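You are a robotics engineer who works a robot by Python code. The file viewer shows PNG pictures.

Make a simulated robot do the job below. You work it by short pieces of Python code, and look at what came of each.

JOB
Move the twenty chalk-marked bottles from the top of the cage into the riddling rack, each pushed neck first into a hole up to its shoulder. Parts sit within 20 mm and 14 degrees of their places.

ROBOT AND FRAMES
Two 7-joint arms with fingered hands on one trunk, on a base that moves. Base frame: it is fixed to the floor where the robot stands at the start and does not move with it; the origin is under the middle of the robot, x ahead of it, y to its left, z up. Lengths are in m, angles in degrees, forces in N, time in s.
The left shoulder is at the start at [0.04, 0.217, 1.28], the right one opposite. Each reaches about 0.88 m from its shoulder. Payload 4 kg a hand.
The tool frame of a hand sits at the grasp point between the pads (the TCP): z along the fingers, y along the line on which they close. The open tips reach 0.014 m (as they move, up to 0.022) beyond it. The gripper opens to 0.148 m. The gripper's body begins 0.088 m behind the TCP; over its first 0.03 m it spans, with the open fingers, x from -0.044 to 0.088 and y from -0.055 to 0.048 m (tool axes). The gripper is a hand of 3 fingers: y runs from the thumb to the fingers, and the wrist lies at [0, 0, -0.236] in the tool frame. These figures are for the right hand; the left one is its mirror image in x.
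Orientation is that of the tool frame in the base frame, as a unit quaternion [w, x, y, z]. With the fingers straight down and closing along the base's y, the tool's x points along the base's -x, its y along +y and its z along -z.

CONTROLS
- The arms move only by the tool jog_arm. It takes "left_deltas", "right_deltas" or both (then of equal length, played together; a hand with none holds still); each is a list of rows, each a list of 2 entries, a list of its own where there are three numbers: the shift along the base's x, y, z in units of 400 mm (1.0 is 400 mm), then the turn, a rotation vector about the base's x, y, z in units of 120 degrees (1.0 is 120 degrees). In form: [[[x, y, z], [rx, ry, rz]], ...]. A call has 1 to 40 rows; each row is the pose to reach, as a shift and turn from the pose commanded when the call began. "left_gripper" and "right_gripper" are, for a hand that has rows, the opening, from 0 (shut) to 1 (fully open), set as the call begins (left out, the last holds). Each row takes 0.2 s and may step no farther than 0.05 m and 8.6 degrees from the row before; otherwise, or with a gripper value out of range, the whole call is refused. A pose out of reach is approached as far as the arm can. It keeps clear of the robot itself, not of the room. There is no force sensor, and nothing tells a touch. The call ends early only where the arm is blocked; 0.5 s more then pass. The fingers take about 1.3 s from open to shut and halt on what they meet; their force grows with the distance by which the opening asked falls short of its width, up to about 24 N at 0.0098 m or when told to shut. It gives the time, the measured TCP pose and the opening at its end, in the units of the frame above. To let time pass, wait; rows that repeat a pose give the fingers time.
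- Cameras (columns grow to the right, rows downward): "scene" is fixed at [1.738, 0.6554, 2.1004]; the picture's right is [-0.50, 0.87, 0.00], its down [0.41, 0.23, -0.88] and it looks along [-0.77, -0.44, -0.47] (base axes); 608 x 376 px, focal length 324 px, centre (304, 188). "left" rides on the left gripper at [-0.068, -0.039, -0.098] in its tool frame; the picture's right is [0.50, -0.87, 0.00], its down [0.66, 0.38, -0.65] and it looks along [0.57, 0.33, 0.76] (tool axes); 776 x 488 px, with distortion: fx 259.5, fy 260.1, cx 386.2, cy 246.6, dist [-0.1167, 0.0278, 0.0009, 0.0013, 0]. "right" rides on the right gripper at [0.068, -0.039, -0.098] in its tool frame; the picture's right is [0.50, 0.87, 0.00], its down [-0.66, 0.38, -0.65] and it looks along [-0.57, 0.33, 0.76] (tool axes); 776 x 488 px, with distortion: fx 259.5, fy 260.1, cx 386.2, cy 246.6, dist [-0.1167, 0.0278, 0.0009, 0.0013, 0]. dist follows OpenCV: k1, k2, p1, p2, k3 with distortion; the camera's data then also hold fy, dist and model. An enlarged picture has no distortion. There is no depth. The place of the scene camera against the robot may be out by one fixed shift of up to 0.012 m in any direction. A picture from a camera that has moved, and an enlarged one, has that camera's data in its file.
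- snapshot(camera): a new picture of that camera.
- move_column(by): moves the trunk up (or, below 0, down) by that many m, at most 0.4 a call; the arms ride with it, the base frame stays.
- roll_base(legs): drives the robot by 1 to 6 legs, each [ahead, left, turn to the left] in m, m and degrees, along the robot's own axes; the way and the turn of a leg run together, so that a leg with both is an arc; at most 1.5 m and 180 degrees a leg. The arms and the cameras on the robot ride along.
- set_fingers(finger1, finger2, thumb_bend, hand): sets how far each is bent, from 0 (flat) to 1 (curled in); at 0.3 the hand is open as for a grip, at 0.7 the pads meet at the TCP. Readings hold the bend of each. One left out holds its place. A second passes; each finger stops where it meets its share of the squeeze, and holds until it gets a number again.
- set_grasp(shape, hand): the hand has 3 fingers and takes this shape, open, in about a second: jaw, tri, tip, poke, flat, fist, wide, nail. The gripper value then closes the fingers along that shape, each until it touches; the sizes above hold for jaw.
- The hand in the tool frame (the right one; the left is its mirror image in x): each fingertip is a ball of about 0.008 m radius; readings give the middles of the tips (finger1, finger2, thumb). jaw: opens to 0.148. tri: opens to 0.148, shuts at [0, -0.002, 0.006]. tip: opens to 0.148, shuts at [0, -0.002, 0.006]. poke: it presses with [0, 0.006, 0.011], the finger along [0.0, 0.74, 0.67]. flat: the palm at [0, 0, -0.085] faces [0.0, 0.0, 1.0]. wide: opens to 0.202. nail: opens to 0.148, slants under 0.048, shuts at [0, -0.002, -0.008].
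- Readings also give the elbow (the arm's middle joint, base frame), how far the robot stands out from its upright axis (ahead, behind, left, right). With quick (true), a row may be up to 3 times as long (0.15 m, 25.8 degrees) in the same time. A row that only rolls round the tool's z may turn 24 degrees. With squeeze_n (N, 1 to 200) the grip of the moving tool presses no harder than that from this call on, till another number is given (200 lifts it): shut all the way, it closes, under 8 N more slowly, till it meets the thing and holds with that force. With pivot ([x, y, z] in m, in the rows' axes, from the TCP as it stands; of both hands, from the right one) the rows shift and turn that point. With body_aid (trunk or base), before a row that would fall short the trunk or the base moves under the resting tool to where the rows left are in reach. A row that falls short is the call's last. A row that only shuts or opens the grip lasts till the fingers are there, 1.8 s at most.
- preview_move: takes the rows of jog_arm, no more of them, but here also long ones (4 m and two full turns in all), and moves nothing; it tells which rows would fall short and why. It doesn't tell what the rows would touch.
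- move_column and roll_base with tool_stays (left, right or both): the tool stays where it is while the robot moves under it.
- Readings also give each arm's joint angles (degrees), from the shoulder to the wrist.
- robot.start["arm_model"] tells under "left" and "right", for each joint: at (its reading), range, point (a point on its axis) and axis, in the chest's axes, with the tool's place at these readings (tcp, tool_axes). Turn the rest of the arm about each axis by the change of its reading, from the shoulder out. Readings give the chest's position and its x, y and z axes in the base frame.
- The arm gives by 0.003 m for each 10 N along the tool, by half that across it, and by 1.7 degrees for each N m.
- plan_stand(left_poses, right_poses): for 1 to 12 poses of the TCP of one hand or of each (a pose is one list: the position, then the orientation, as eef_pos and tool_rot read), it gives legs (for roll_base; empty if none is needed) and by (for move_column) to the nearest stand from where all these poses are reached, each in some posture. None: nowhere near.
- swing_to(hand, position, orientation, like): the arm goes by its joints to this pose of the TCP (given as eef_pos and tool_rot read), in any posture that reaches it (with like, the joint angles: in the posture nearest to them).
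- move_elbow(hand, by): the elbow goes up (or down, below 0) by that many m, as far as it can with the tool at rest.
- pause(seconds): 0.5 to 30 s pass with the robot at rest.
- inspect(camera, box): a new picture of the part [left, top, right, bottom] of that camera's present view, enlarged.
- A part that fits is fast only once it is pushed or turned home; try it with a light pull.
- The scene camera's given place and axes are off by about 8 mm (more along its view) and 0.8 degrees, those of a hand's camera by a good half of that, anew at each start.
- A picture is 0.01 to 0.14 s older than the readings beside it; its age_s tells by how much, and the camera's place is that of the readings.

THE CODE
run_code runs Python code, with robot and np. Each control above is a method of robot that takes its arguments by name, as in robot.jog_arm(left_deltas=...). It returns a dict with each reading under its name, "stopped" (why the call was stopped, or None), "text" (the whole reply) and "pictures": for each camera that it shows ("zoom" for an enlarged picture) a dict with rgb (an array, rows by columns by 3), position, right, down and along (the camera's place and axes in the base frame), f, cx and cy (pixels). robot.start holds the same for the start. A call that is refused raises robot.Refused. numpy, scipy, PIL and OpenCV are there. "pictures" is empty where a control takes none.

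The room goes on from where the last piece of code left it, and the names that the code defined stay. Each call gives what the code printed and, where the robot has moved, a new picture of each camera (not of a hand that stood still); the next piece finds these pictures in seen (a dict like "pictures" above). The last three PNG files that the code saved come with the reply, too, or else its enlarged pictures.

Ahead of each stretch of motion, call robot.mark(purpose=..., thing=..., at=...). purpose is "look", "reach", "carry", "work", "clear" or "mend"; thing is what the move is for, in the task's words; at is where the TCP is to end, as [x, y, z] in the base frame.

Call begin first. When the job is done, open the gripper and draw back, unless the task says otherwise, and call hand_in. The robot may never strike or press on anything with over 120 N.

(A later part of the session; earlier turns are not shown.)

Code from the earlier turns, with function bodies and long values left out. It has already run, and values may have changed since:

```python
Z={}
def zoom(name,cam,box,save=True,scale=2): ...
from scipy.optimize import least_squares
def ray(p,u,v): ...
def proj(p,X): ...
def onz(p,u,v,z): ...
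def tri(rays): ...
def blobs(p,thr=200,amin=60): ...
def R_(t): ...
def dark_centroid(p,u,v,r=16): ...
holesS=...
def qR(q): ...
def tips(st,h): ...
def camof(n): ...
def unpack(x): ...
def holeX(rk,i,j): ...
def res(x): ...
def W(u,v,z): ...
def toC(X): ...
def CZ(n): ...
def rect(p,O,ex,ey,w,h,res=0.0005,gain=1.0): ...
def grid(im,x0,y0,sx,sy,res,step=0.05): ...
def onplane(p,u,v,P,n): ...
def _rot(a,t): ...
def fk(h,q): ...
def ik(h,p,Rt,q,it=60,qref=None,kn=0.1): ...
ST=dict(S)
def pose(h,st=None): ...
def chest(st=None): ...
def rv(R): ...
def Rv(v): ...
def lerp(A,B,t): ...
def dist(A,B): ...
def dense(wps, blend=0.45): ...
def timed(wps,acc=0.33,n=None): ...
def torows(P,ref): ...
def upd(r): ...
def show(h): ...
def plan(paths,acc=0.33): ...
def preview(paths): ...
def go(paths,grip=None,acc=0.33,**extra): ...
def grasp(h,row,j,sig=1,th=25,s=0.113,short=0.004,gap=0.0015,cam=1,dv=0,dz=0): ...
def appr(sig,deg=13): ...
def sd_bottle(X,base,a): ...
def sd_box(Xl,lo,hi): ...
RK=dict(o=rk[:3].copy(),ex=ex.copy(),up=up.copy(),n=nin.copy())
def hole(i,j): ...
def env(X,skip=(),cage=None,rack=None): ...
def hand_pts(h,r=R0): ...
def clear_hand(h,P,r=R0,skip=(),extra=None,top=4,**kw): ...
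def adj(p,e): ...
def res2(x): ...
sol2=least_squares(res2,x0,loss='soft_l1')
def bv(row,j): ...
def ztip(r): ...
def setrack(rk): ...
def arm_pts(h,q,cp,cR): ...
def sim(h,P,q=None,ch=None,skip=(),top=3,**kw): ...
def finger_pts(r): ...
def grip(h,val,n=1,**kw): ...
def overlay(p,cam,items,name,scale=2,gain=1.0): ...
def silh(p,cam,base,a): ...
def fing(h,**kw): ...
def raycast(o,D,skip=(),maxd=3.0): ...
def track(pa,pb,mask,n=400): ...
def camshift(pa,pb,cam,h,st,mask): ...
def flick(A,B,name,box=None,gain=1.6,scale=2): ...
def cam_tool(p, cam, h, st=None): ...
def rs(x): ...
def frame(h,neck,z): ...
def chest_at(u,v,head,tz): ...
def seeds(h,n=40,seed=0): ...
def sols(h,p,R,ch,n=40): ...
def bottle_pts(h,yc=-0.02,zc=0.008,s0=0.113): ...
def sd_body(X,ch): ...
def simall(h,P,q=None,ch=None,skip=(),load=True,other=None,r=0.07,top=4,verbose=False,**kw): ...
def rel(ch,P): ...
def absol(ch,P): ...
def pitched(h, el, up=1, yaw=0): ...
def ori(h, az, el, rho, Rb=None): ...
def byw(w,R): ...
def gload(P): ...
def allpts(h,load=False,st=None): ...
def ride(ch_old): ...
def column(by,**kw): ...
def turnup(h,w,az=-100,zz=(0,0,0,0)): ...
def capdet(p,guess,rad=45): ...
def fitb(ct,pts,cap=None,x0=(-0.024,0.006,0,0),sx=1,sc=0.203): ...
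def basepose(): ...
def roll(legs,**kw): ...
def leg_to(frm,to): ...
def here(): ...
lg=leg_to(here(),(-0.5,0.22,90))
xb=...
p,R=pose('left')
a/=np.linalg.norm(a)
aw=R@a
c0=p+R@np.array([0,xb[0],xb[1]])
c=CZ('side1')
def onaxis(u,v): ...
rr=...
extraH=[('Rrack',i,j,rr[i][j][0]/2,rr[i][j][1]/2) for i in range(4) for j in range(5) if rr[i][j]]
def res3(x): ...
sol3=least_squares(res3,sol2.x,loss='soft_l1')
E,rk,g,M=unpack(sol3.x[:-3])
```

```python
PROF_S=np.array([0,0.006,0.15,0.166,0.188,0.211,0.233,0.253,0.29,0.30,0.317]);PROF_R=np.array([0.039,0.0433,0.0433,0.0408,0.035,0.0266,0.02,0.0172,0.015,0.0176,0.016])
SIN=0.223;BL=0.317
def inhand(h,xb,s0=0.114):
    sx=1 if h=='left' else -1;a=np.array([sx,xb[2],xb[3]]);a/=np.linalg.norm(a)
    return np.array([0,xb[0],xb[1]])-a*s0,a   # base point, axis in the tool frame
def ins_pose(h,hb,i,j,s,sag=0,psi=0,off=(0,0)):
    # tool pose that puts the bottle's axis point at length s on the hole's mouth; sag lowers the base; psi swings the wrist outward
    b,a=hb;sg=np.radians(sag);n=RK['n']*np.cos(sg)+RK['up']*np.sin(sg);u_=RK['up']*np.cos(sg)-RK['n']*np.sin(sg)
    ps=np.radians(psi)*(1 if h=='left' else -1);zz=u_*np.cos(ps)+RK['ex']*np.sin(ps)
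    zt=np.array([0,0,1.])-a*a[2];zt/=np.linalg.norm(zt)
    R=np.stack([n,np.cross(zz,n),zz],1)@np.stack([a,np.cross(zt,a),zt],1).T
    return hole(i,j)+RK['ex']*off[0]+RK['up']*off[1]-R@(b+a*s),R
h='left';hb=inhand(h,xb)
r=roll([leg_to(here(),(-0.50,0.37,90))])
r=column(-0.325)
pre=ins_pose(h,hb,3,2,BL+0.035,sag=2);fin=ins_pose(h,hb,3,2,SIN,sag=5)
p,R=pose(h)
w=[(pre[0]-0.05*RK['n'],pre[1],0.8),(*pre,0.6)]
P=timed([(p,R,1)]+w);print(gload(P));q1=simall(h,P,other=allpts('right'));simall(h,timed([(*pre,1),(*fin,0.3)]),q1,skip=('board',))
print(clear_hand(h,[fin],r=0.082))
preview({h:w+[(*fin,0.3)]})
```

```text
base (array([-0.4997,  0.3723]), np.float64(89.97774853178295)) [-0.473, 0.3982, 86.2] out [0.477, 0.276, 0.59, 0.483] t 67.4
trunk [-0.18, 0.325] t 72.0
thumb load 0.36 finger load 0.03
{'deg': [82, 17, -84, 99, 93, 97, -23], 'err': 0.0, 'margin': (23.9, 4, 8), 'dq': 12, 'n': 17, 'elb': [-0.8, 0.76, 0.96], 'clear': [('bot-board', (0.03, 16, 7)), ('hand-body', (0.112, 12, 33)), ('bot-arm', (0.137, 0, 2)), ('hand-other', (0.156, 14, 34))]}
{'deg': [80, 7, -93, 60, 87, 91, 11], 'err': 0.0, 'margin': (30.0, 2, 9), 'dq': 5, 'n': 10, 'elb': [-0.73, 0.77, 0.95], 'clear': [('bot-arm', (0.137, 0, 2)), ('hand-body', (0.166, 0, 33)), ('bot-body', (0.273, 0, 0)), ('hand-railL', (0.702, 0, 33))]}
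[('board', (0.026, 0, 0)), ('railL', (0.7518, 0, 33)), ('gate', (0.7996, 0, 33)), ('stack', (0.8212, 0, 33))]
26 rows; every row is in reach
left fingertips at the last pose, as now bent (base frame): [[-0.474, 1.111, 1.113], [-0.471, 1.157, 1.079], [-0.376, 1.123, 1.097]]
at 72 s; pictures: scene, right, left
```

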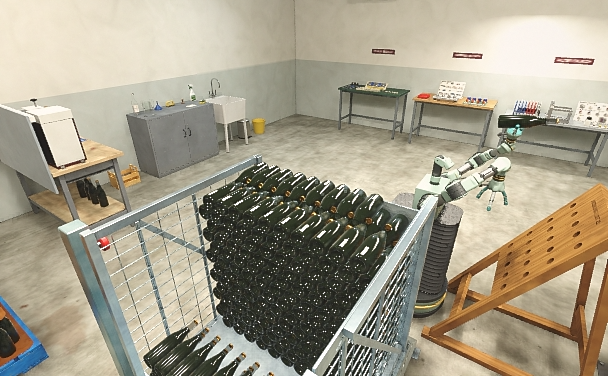

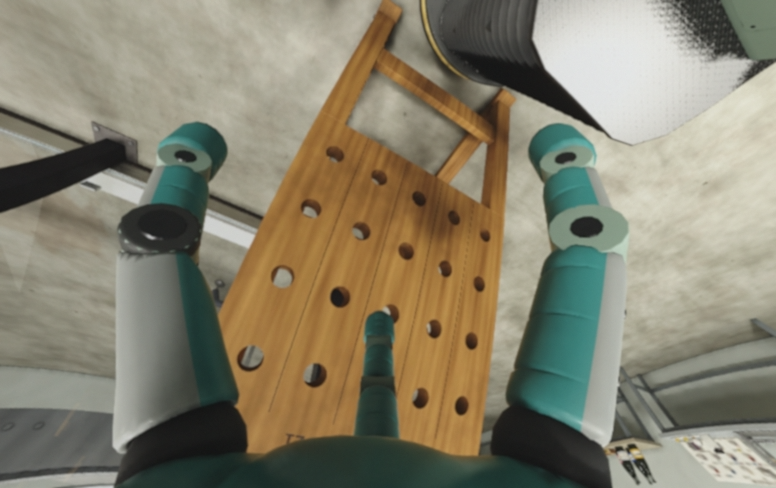

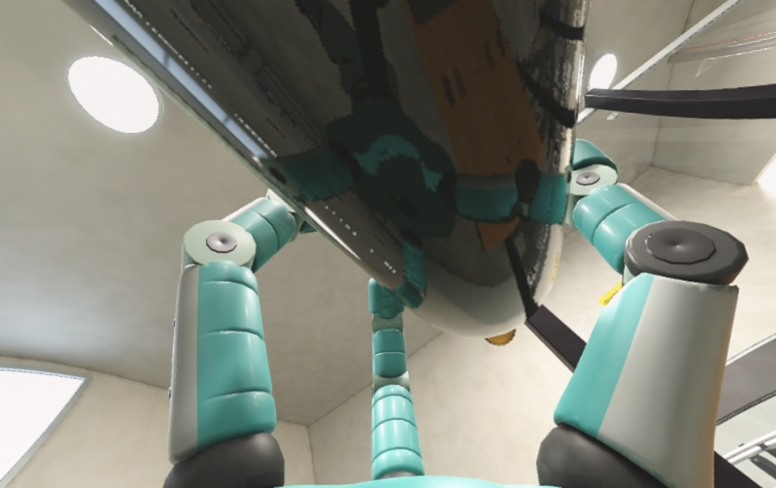

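```python
xb=np.array([-0.026,0.0045,np.radians(3.2),np.radians(14)]);hb=inhand(h,xb)
pre=ins_pose(h,hb,3,2,BL+0.035,sag=2);fin=ins_pose(h,hb,3,2,SIN,sag=5)
robot.mark(purpose='carry',thing='chalk-marked bottle 1',at=list(map(float,fin[0])))
r=go({h:[(pre[0]-0.05*RK['n'],pre[1],0.8),(*pre,0.6)]},acc=0.25);print(ST['left_fingertips'])
p,R=pose(h);print('to target (tool, mm)',1000*(p-pre[0])@R,np.degrees(rv(R@pre[1].T))@R)
def holes_pts():
    t=np.linspace(0,2*np.pi,24,endpoint=False)[:,None]
    return np.vstack([hole(i,j)+0.0225*(np.cos(t)*RK['ex']+np.sin(t)*RK['up']) for i in range(4) for j in range(5)])
def view(h,hb,name='o1',gain=1.3):
    cam=h[0].upper();pic=robot.snapshot(camera=h)['pictures'][h];p,R=pose(h)
    overlay(pic,cam,[(silh(pic,cam,p+R@hb[0],R@hb[1]),(255,0,0)),(holes_pts(),(0,255,255))],name,gain=gain);return pic
pic=view(h,hb)
zoom('side2','scene',[520,150,608,230],save=False)
overlay(Z['side2'],'S',[(silh(Z['side2'],'S',p+R@hb[0],R@hb[1]),(255,0,0)),(holes_pts(),(0,255,255))],'o2')
```

```text
left C [-0.5246  0.983   1.1572] err(tool) mm [ 0.4 -4.  -1.6] deg [ 0.06  0.62 -0.21] w 0.0813 q [82.1, 18.0, -84.3, 102.5, 94.9, 98.7, -25.5] elb [-0.8002  0.7607  0.9675] t 75.9
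[[-0.0282, 0.0208, 0.0041], [0.0311, 0.0232, 0.0052], [0.0, -0.074, 0.0035]]
to target (tool, mm) [ 2.3735 -1.9825 -1.9466] [ 0.2001  0.254  -0.1233]
side2 {'position': array([1.738 , 0.6554, 2.1004]), 'right': array([-0.4956,  0.8685,  0.    ]), 'down': array([ 0.4051,  0.2311, -0.8846]), 'along': array([-0.7683, -0.4384, -0.4664]), 'f': 1520.5, 'cx': -820.8, 'cy': 178.6, 'age_s': 0.076} (376, 608, 3)
at 76 s; pictures: scene, left, o1.png, o2.png
```

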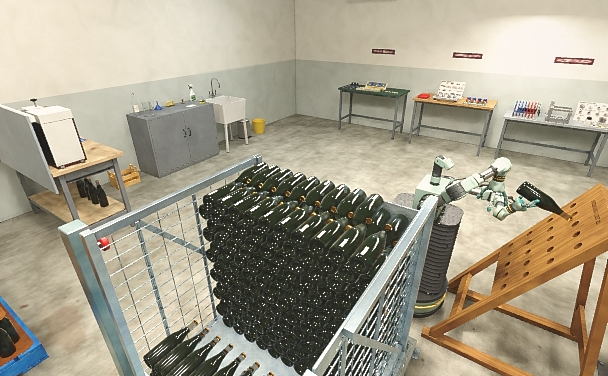

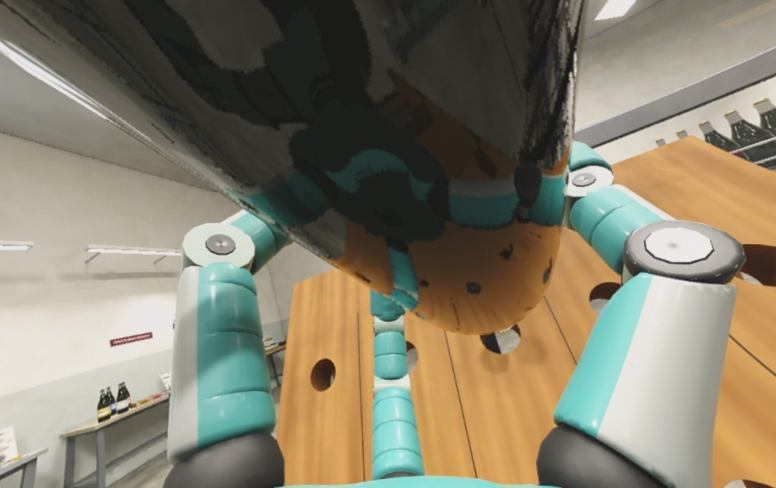

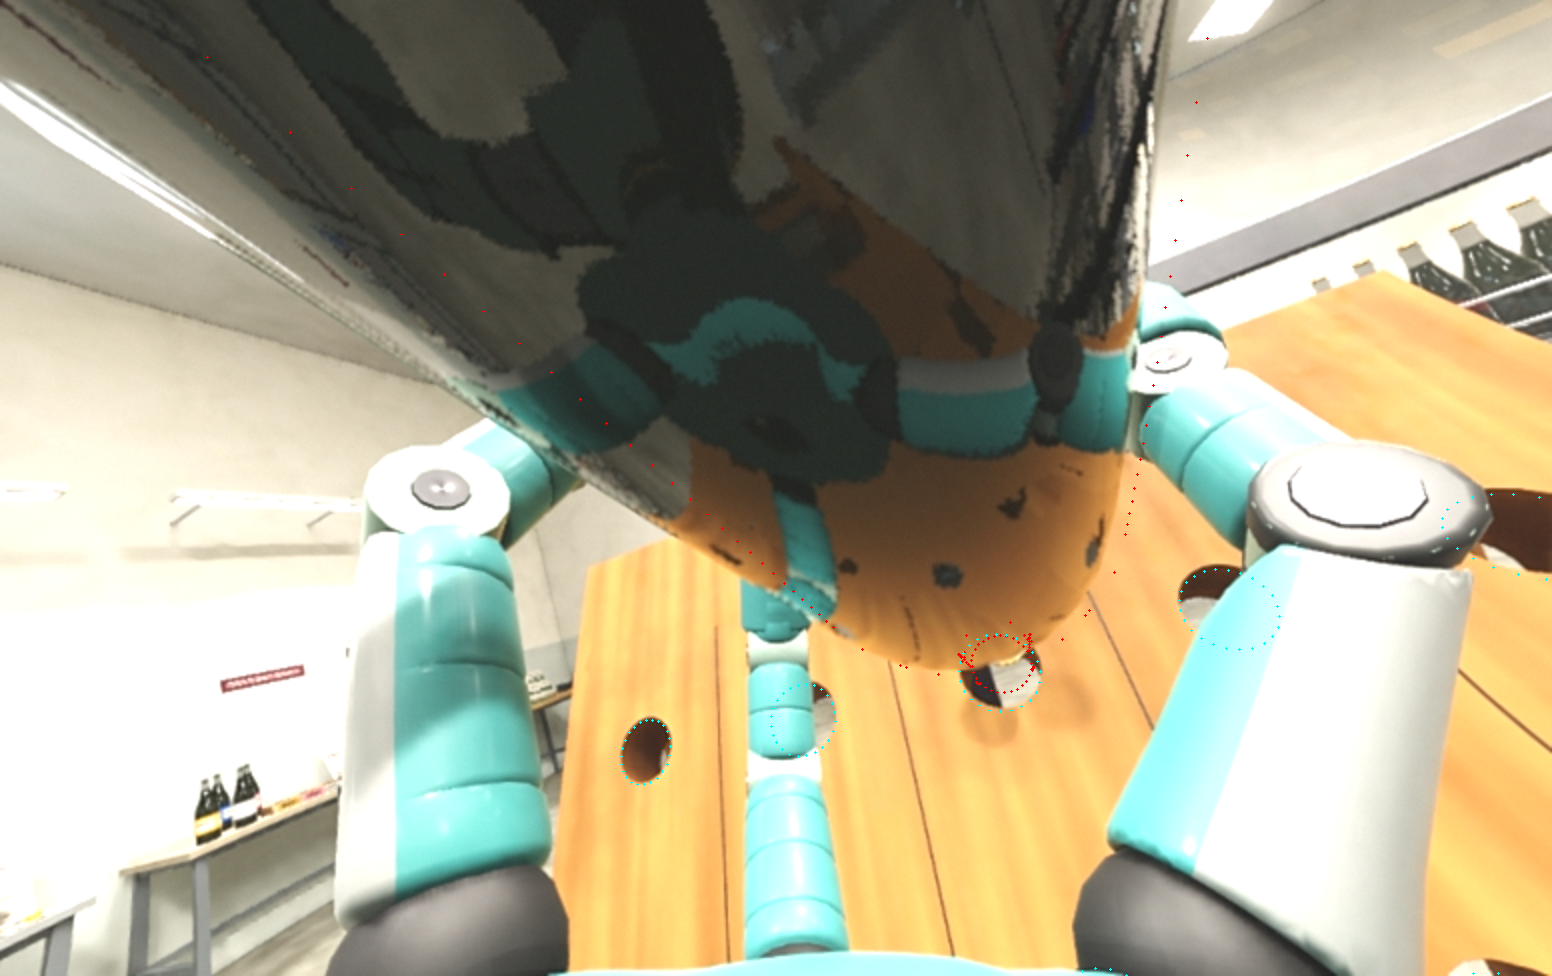

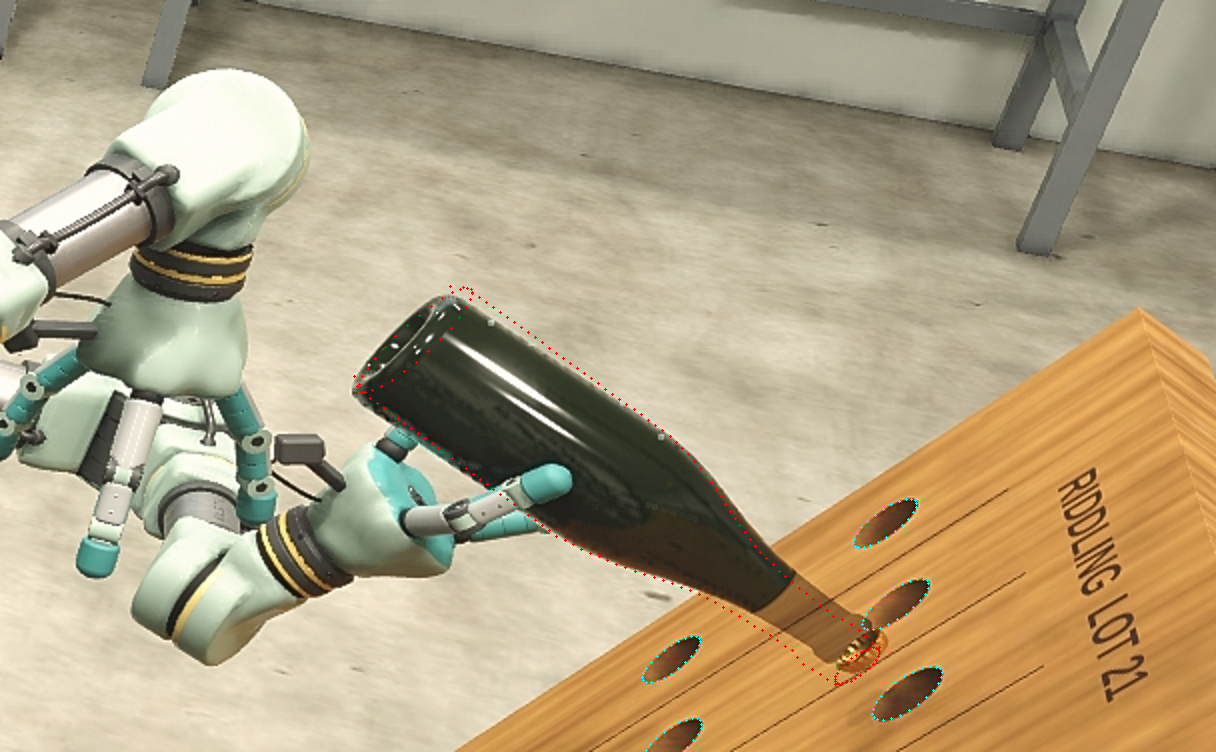

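```python
SS=np.linspace(0.0,BL,160);RR=np.interp(SS,PROF_S,PROF_R)
def raygap(o,d,b,a):
    X=b+SS[:,None]*a-o;ca=d@a;t=X@d;perp=X-t[:,None]*d
    # least (radial distance - radius) where the ray crosses each slice
    tt=(X@a)/ca;Y=o+tt[:,None]*d-(b+SS[:,None]*a);g_=np.linalg.norm(Y,axis=1)-RR;g_[tt<0]=1
    return g_.min()
def fit2(h,obs,x0,caps=(),s0=0.114,st=None,ss=0.004):
    rays=[]
    for pic,cam,pts,w in obs:
        ct=cam_tool(pic,cam,h,st);rays+=[(*ray(ct,u,v),w) for u,v in pts]
    cc=[(cam_tool(pic,cam,h,st),np.array(uv),w) for pic,cam,uv,w in caps]
    def rs(x):
        b,a=inhand(h,x,x[4]);r=[raygap(o,d,b,a)*1000*w for o,d,w in rays]+[(x[4]-s0)/ss]
        for ct,uv,w in cc: r+=list((proj(ct,b+a*(BL-0.003))[0]-uv)*w)
        return r
    s=least_squares(rs,np.r_[x0[:4],s0],x_scale=[.001,.001,.005,.005,.001],diff_step=1e-3,loss='soft_l1');print('yc,zc',s.x[:2],'tilt y,z',np.degrees(s.x[2:4]),'s0',round(s.x[4],4),np.round(s.fun,1));return s.x
ptsL=np.array([(60,140),(215,243),(340,322),(440,385),(600,487),(740,577),(1172,10),(1160,140),(1147,260),(950,670),(1080,612),(850,642)])/2
x1=fit2(h,[(pic,'L',ptsL,2)],xb)
hb=inhand(h,x1,x1[4]);p,R=pose(h)
overlay(Z['side2'],'S',[(silh(Z['side2'],'S',p+R@hb[0],R@hb[1]),(255,0,0)),(holes_pts(),(0,255,255))],'o2')
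def capoff(h,hb,i,j):
    p,R=pose(h);a=R@hb[1];X=p+R@hb[0]+a*BL-hole(i,j)
    print('cap vs hole mm (right, up, in)',np.round(1000*np.array([X@RK['ex'],X@RK['up'],X@RK['n']]),1),'axis deg',np.round(np.degrees([a@RK['ex'],a@RK['up']]),1))
capoff(h,hb,3,2)
```

```text
yc,zc [-0.0226  0.0041] tilt y,z [ 0.7286 17.9211] s0 0.1074 [-0.4  0.5  0.5 -0.  -0.2  0.5 -0.2  0.3 -0.  -1.7  0.3 -0.1 -1.7]
cap vs hole mm (right, up, in) [  8.    8.6 -27.5] axis deg [2.5 5.4]
at 76 s; pictures: o2.png
```

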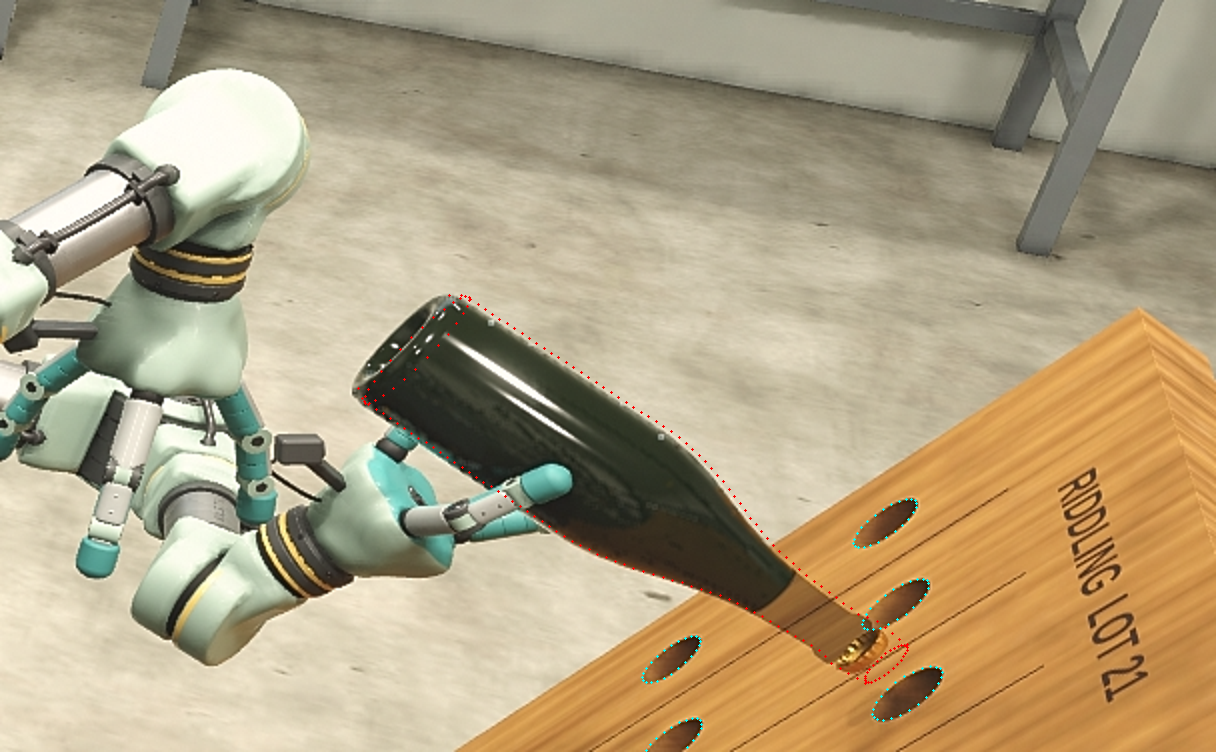

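```python
def silh(p,cam,base,a):
    c=adj(p,E[cam]);o=c['position'];out=[]
    ss=np.linspace(0,BL,64);rr=np.interp(ss,PROF_S,PROF_R);sl=np.gradient(rr,ss)
    d=o-base;so=d@a;e1=d-so*a;D=np.linalg.norm(e1);e1/=D;e2=np.cross(a,e1)
    for s,r,k in zip(ss,rr,sl):
        ca=(r+k*(so-s))/D
        if abs(ca)<1:
            for sg in(1,-1): out.append(base+a*s+r*(ca*e1+sg*np.sqrt(1-ca*ca)*e2))
    for t in np.linspace(0,2*np.pi,30):
        out.append(base+a*(BL-0.002)+0.0145*(np.cos(t)*e1+np.sin(t)*e2))
        out.append(base+a*0.006+0.0433*(np.cos(t)*e1+np.sin(t)*e2))
    return np.array(out)
x1=fit2(h,[(pic,'L',ptsL[:9],2),(pic,'L',ptsL[9:],0.7)],x1,caps=[(Z['side2'],'S',(863/2,648/2),1.0)],s0=0.116)
hb=inhand(h,x1,x1[4]);capoff(h,hb,3,2)
overlay(Z['side2'],'S',[(silh(Z['side2'],'S',p+R@hb[0],R@hb[1]),(255,0,0)),(holes_pts(),(0,255,255))],'o2')
pr=robot.snapshot(camera='right')['pictures']['right']
overlay(pr,'R',[(silh(pr,'R',p+R@hb[0],R@hb[1]),(255,0,0)),(holes_pts(),(0,255,255))],'o1',gain=1.3)
```

```text
yc,zc [-0.0225  0.0038] tilt y,z [ 0.7598 17.7749] s0 0.1132 [-0.5  0.4  0.5 -0.2 -0.4  0.2 -0.2  0.2 -0.1 -0.2  0.5 -0.2 -0.7  1.7  2. ]
cap vs hole mm (right, up, in) [  7.6   7.3 -33.3] axis deg [2.5 5.3]
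at 76 s; pictures: o2.png, o1.png
```

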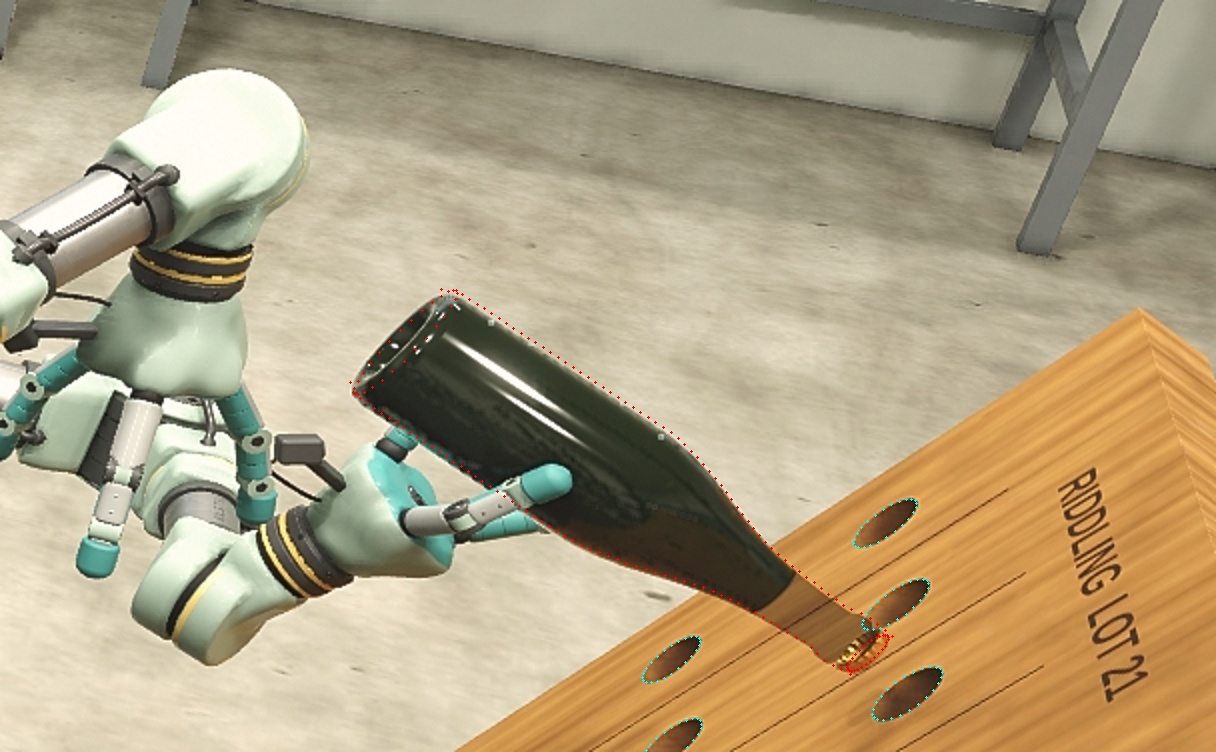

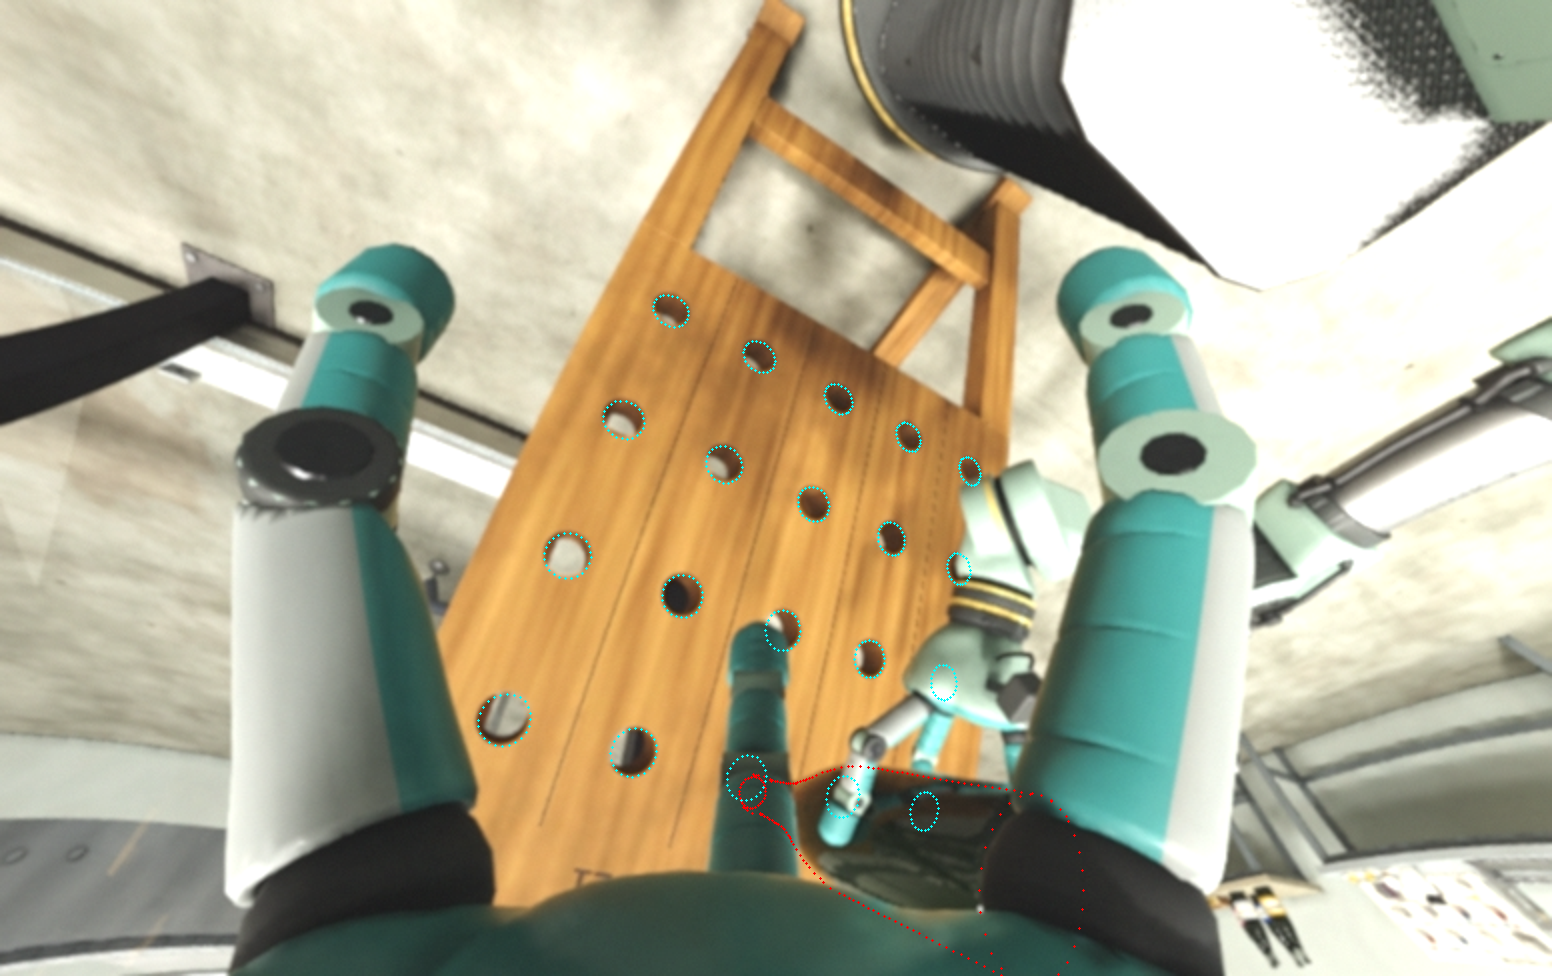

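```python
a1=ins_pose(h,hb,3,2,BL+0.014,sag=2,off=(0,-0.001));a2=ins_pose(h,hb,3,2,BL-0.025,sag=2,off=(0,-0.001))
r=go({h:[(*a1,0.3,0.008),(*a2,0.15)]});print(ST['left_fingertips']);capoff(h,hb,3,2)
def sview(hbs,box,name='o2'):
    zoom('sv','scene',box,save=False)
    overlay(Z['sv'],'S',[(silh(Z['sv'],'S',pose(h_)[0]+pose(h_)[1]@b[0],pose(h_)[1]@b[1]),(255,0,0)) for h_,b in hbs.items()]+[(holes_pts(),(0,255,255))],name)
pic=view(h,hb);sview({h:hb},[520,170,608,230])
```

```text
left C [-0.5263  1.0362  1.1332] err(tool) mm [ 1.7 -1.   0.3] deg [ 0.    0.43 -0.23] w 0.0821 q [83.4, 16.2, -87.0, 91.8, 99.4, 94.3, -17.9] elb [-0.7881  0.7628  0.9673] t 78.7
[[-0.029, 0.0218, 0.005], [0.0311, 0.0232, 0.0052], [0.0, -0.074, 0.0035]]
cap vs hole mm (right, up, in) [-3.   2.1 26.8] axis deg [0.  2.2]
sv {'position': array([1.738 , 0.6554, 2.1004]), 'right': array([-0.4956,  0.8685,  0.    ]), 'down': array([ 0.4051,  0.2311, -0.8846]), 'along': array([-0.7683, -0.4384, -0.4664]), 'f': 2027.4, 'cx': -1297.1, 'cy': 112.8, 'age_s': 0.072} (376, 608, 3)
at 79 s; pictures: scene, left, o1.png, o2.png
```

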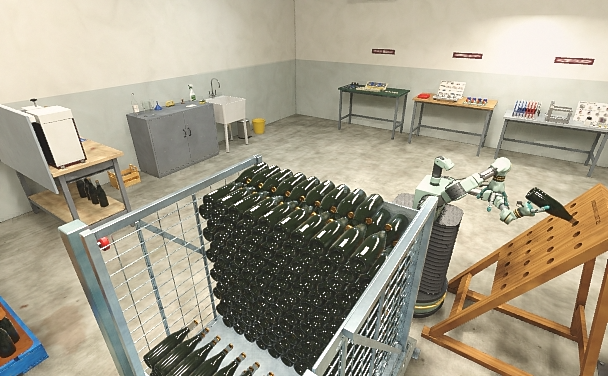

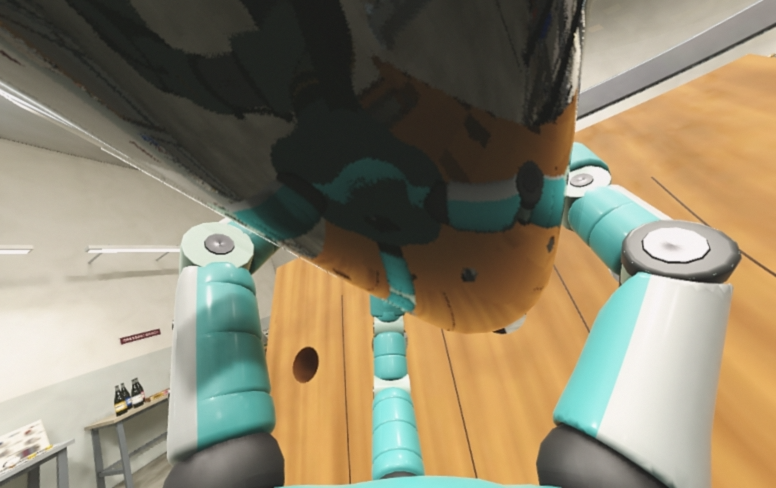

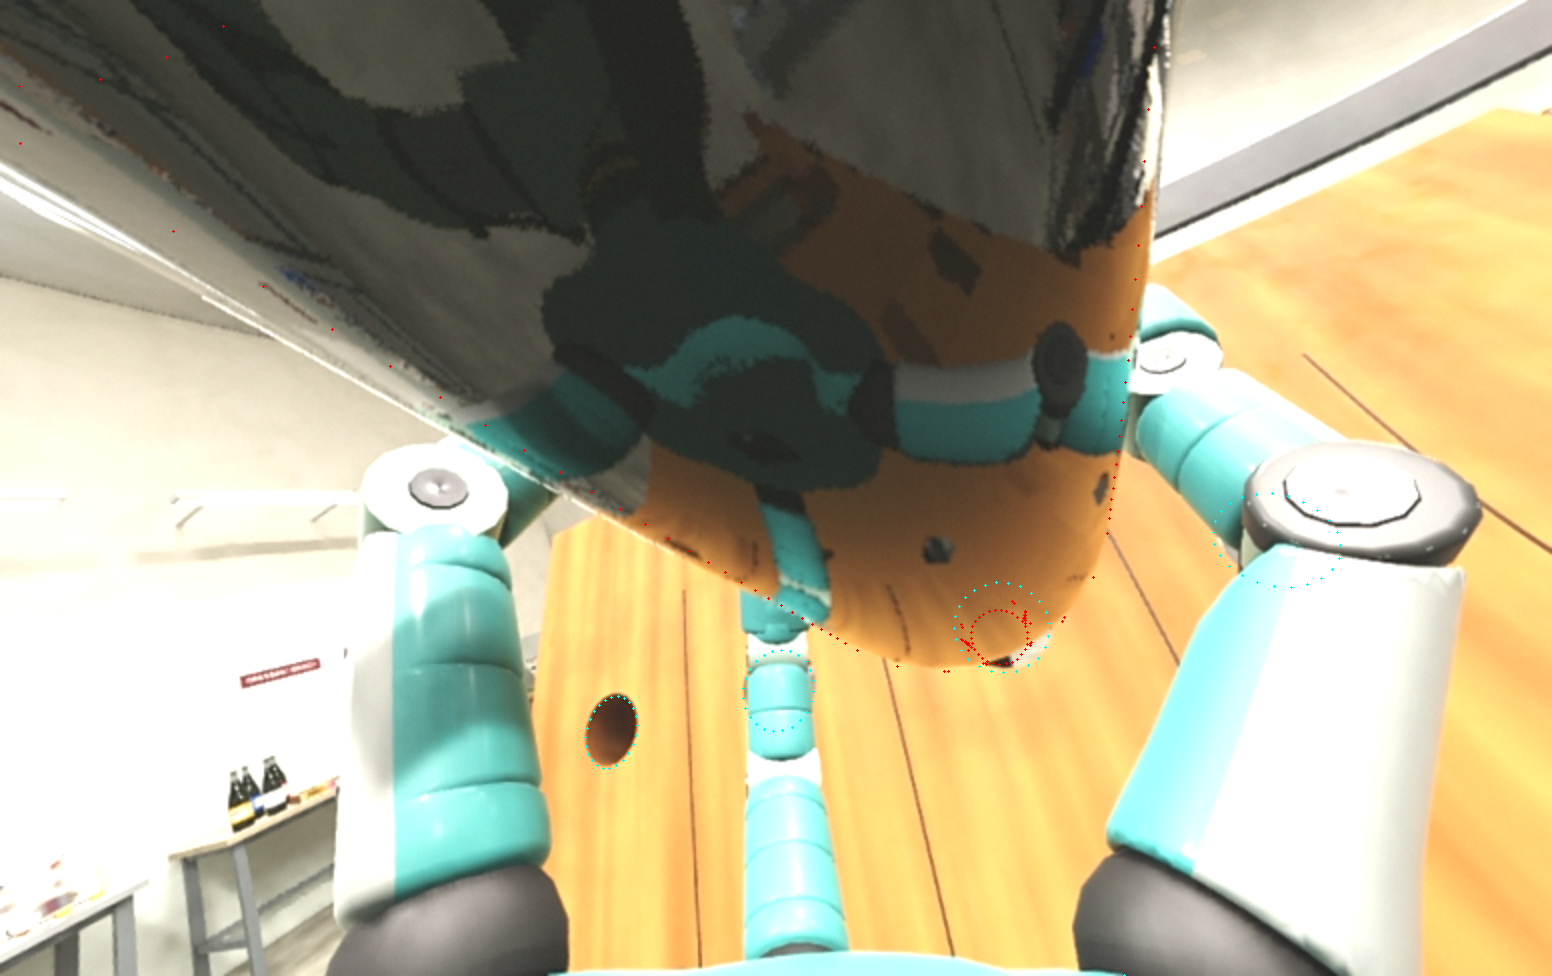

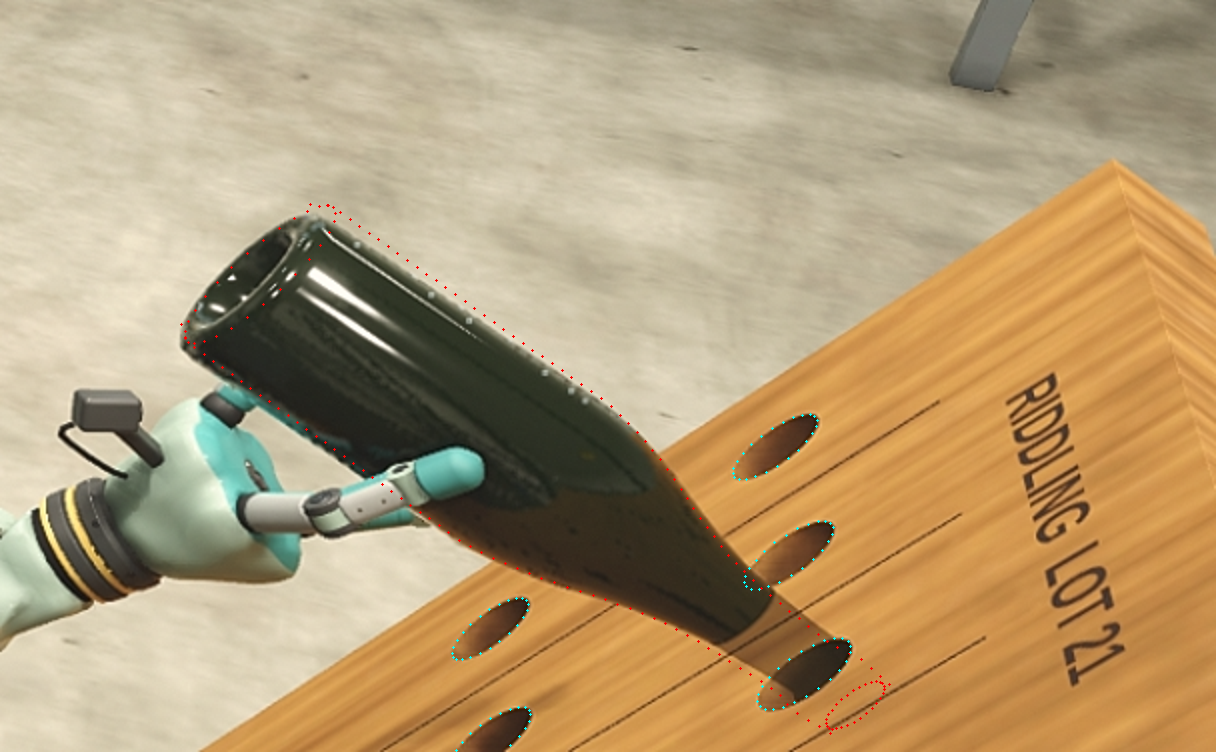

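```python
x1b=x1.copy();x1b[3]=np.radians(19.3);hb=inhand(h,x1b,x1b[4])
fin=ins_pose(h,hb,3,2,SIN-0.008,sag=4)
robot.mark(purpose='work',thing='chalk-marked bottle 1',at=list(map(float,fin[0])))
r=go({h:[(*fin,0.2)]});print(ST['left_fingertips']);capoff(h,hb,3,2)
pic=view(h,hb);sview({h:hb},[520,180,608,235])
```

```text
left C [-0.5196  1.0939  1.0988] err(tool) mm [-6.1 -4.9 -1.2] deg [ 0.97  0.27 -1.23] w 0.0819 q [81.8, 10.7, -90.6, 71.8, 97.0, 87.0, 0.8] elb [-0.7525  0.7694  0.9579] t 81.1
[[-0.0299, 0.0244, 0.0052], [0.0281, 0.0267, 0.0042], [-0.0007, -0.0711, 0.0024]]
cap vs hole mm (right, up, in) [ 8.2  7.9 93.1] axis deg [1.3 4.2]
sv {'position': array([1.738 , 0.6554, 2.1004]), 'right': array([-0.4956,  0.8685,  0.    ]), 'down': array([ 0.4051,  0.2311, -0.8846]), 'along': array([-0.7683, -0.4384, -0.4664]), 'f': 2211.7, 'cx': -1470.3, 'cy': 54.7, 'age_s': 0.068} (376, 608, 3)
at 81 s; pictures: scene, left, o1.png, o2.png
```

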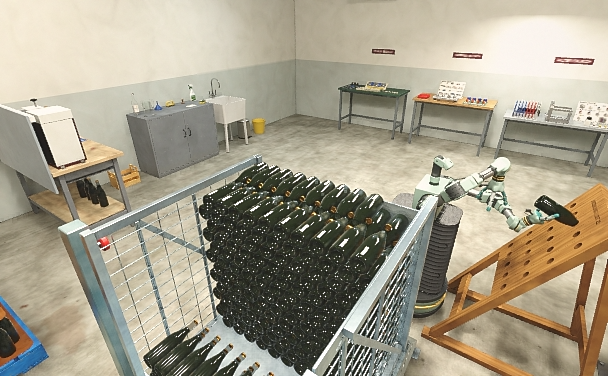

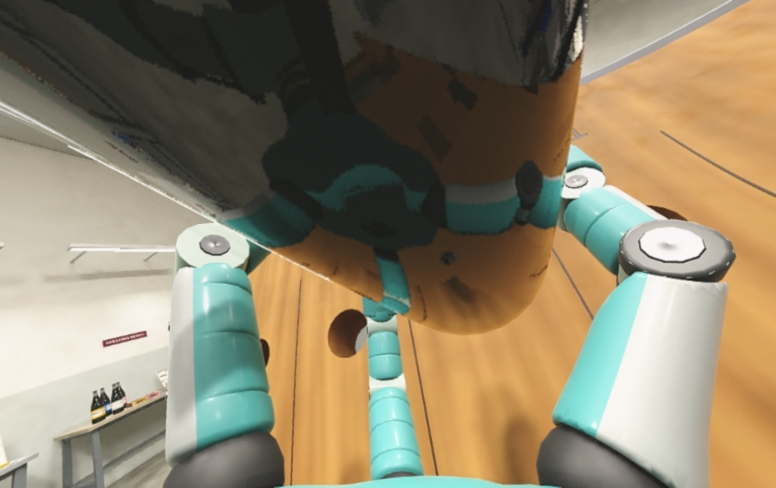

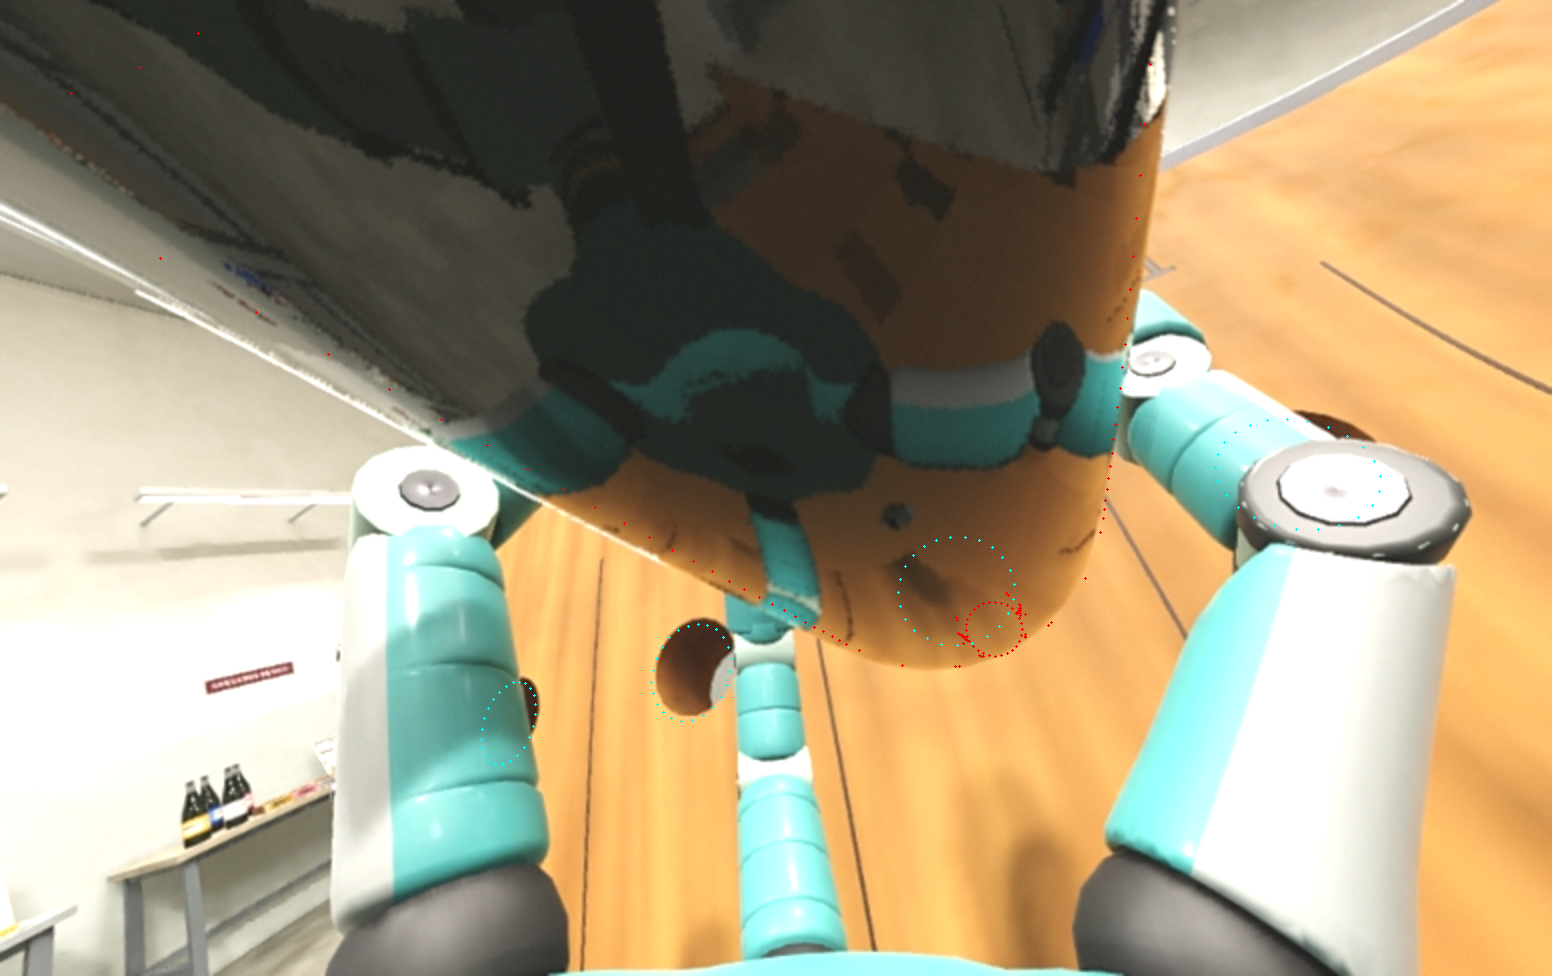

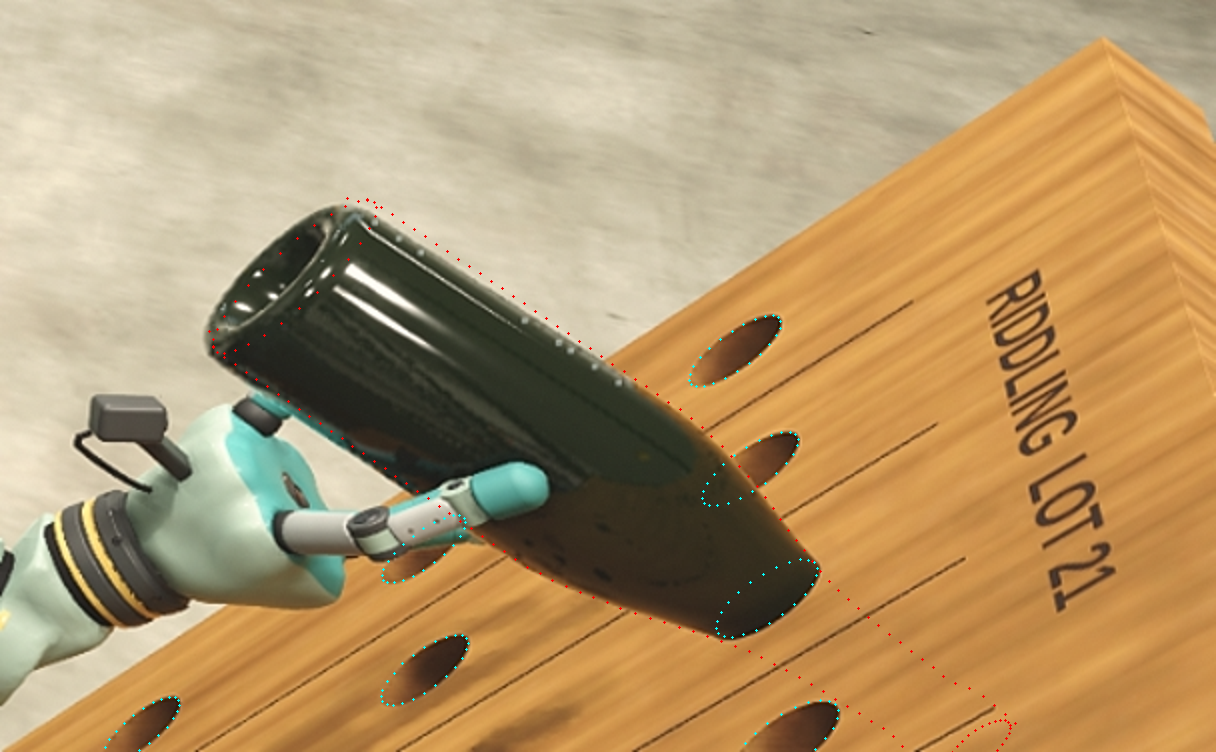

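```python
print(clear_hand(h,[fin],r=0.082))
robot.mark(purpose='clear',thing='chalk-marked bottle 1',at=list(map(float,fin[0]-0.12*RK['up'])))
p,R=pose(h)
r=go({h:[(p-0.005*RK['n'],R,0.03)]},grip={h:1.0});print(ST['left_fingertips'])
sview({h:hb},[520,180,608,235])
```

```text
[('board', (0.0229, 0, 0)), ('railL', (0.7407, 0, 33)), ('gate', (0.7883, 0, 33)), ('stack', (0.8101, 0, 33))]
left C [-0.5233  1.0959  1.0983] err(tool) mm [ 0.4 -0.9  1. ] deg [-0.08  0.31 -0.17] w 0.1479 q [81.6, 10.5, -90.1, 71.5, 96.8, 87.7, -0.8] elb [-0.7532  0.7648  0.9558] t 83.2
[[-0.0712, 0.0407, 0.0059], [0.071, 0.0424, 0.0058], [0.0006, -0.0819, 0.0063]]
sv {'position': array([1.738 , 0.6554, 2.1004]), 'right': array([-0.4956,  0.8685,  0.    ]), 'down': array([ 0.4051,  0.2311, -0.8846]), 'along': array([-0.7683, -0.4384, -0.4664]), 'f': 2211.7, 'cx': -1470.3, 'cy': 54.7, 'age_s': 0.049} (376, 608, 3)
at 83 s; pictures: scene, left, o2.png
```

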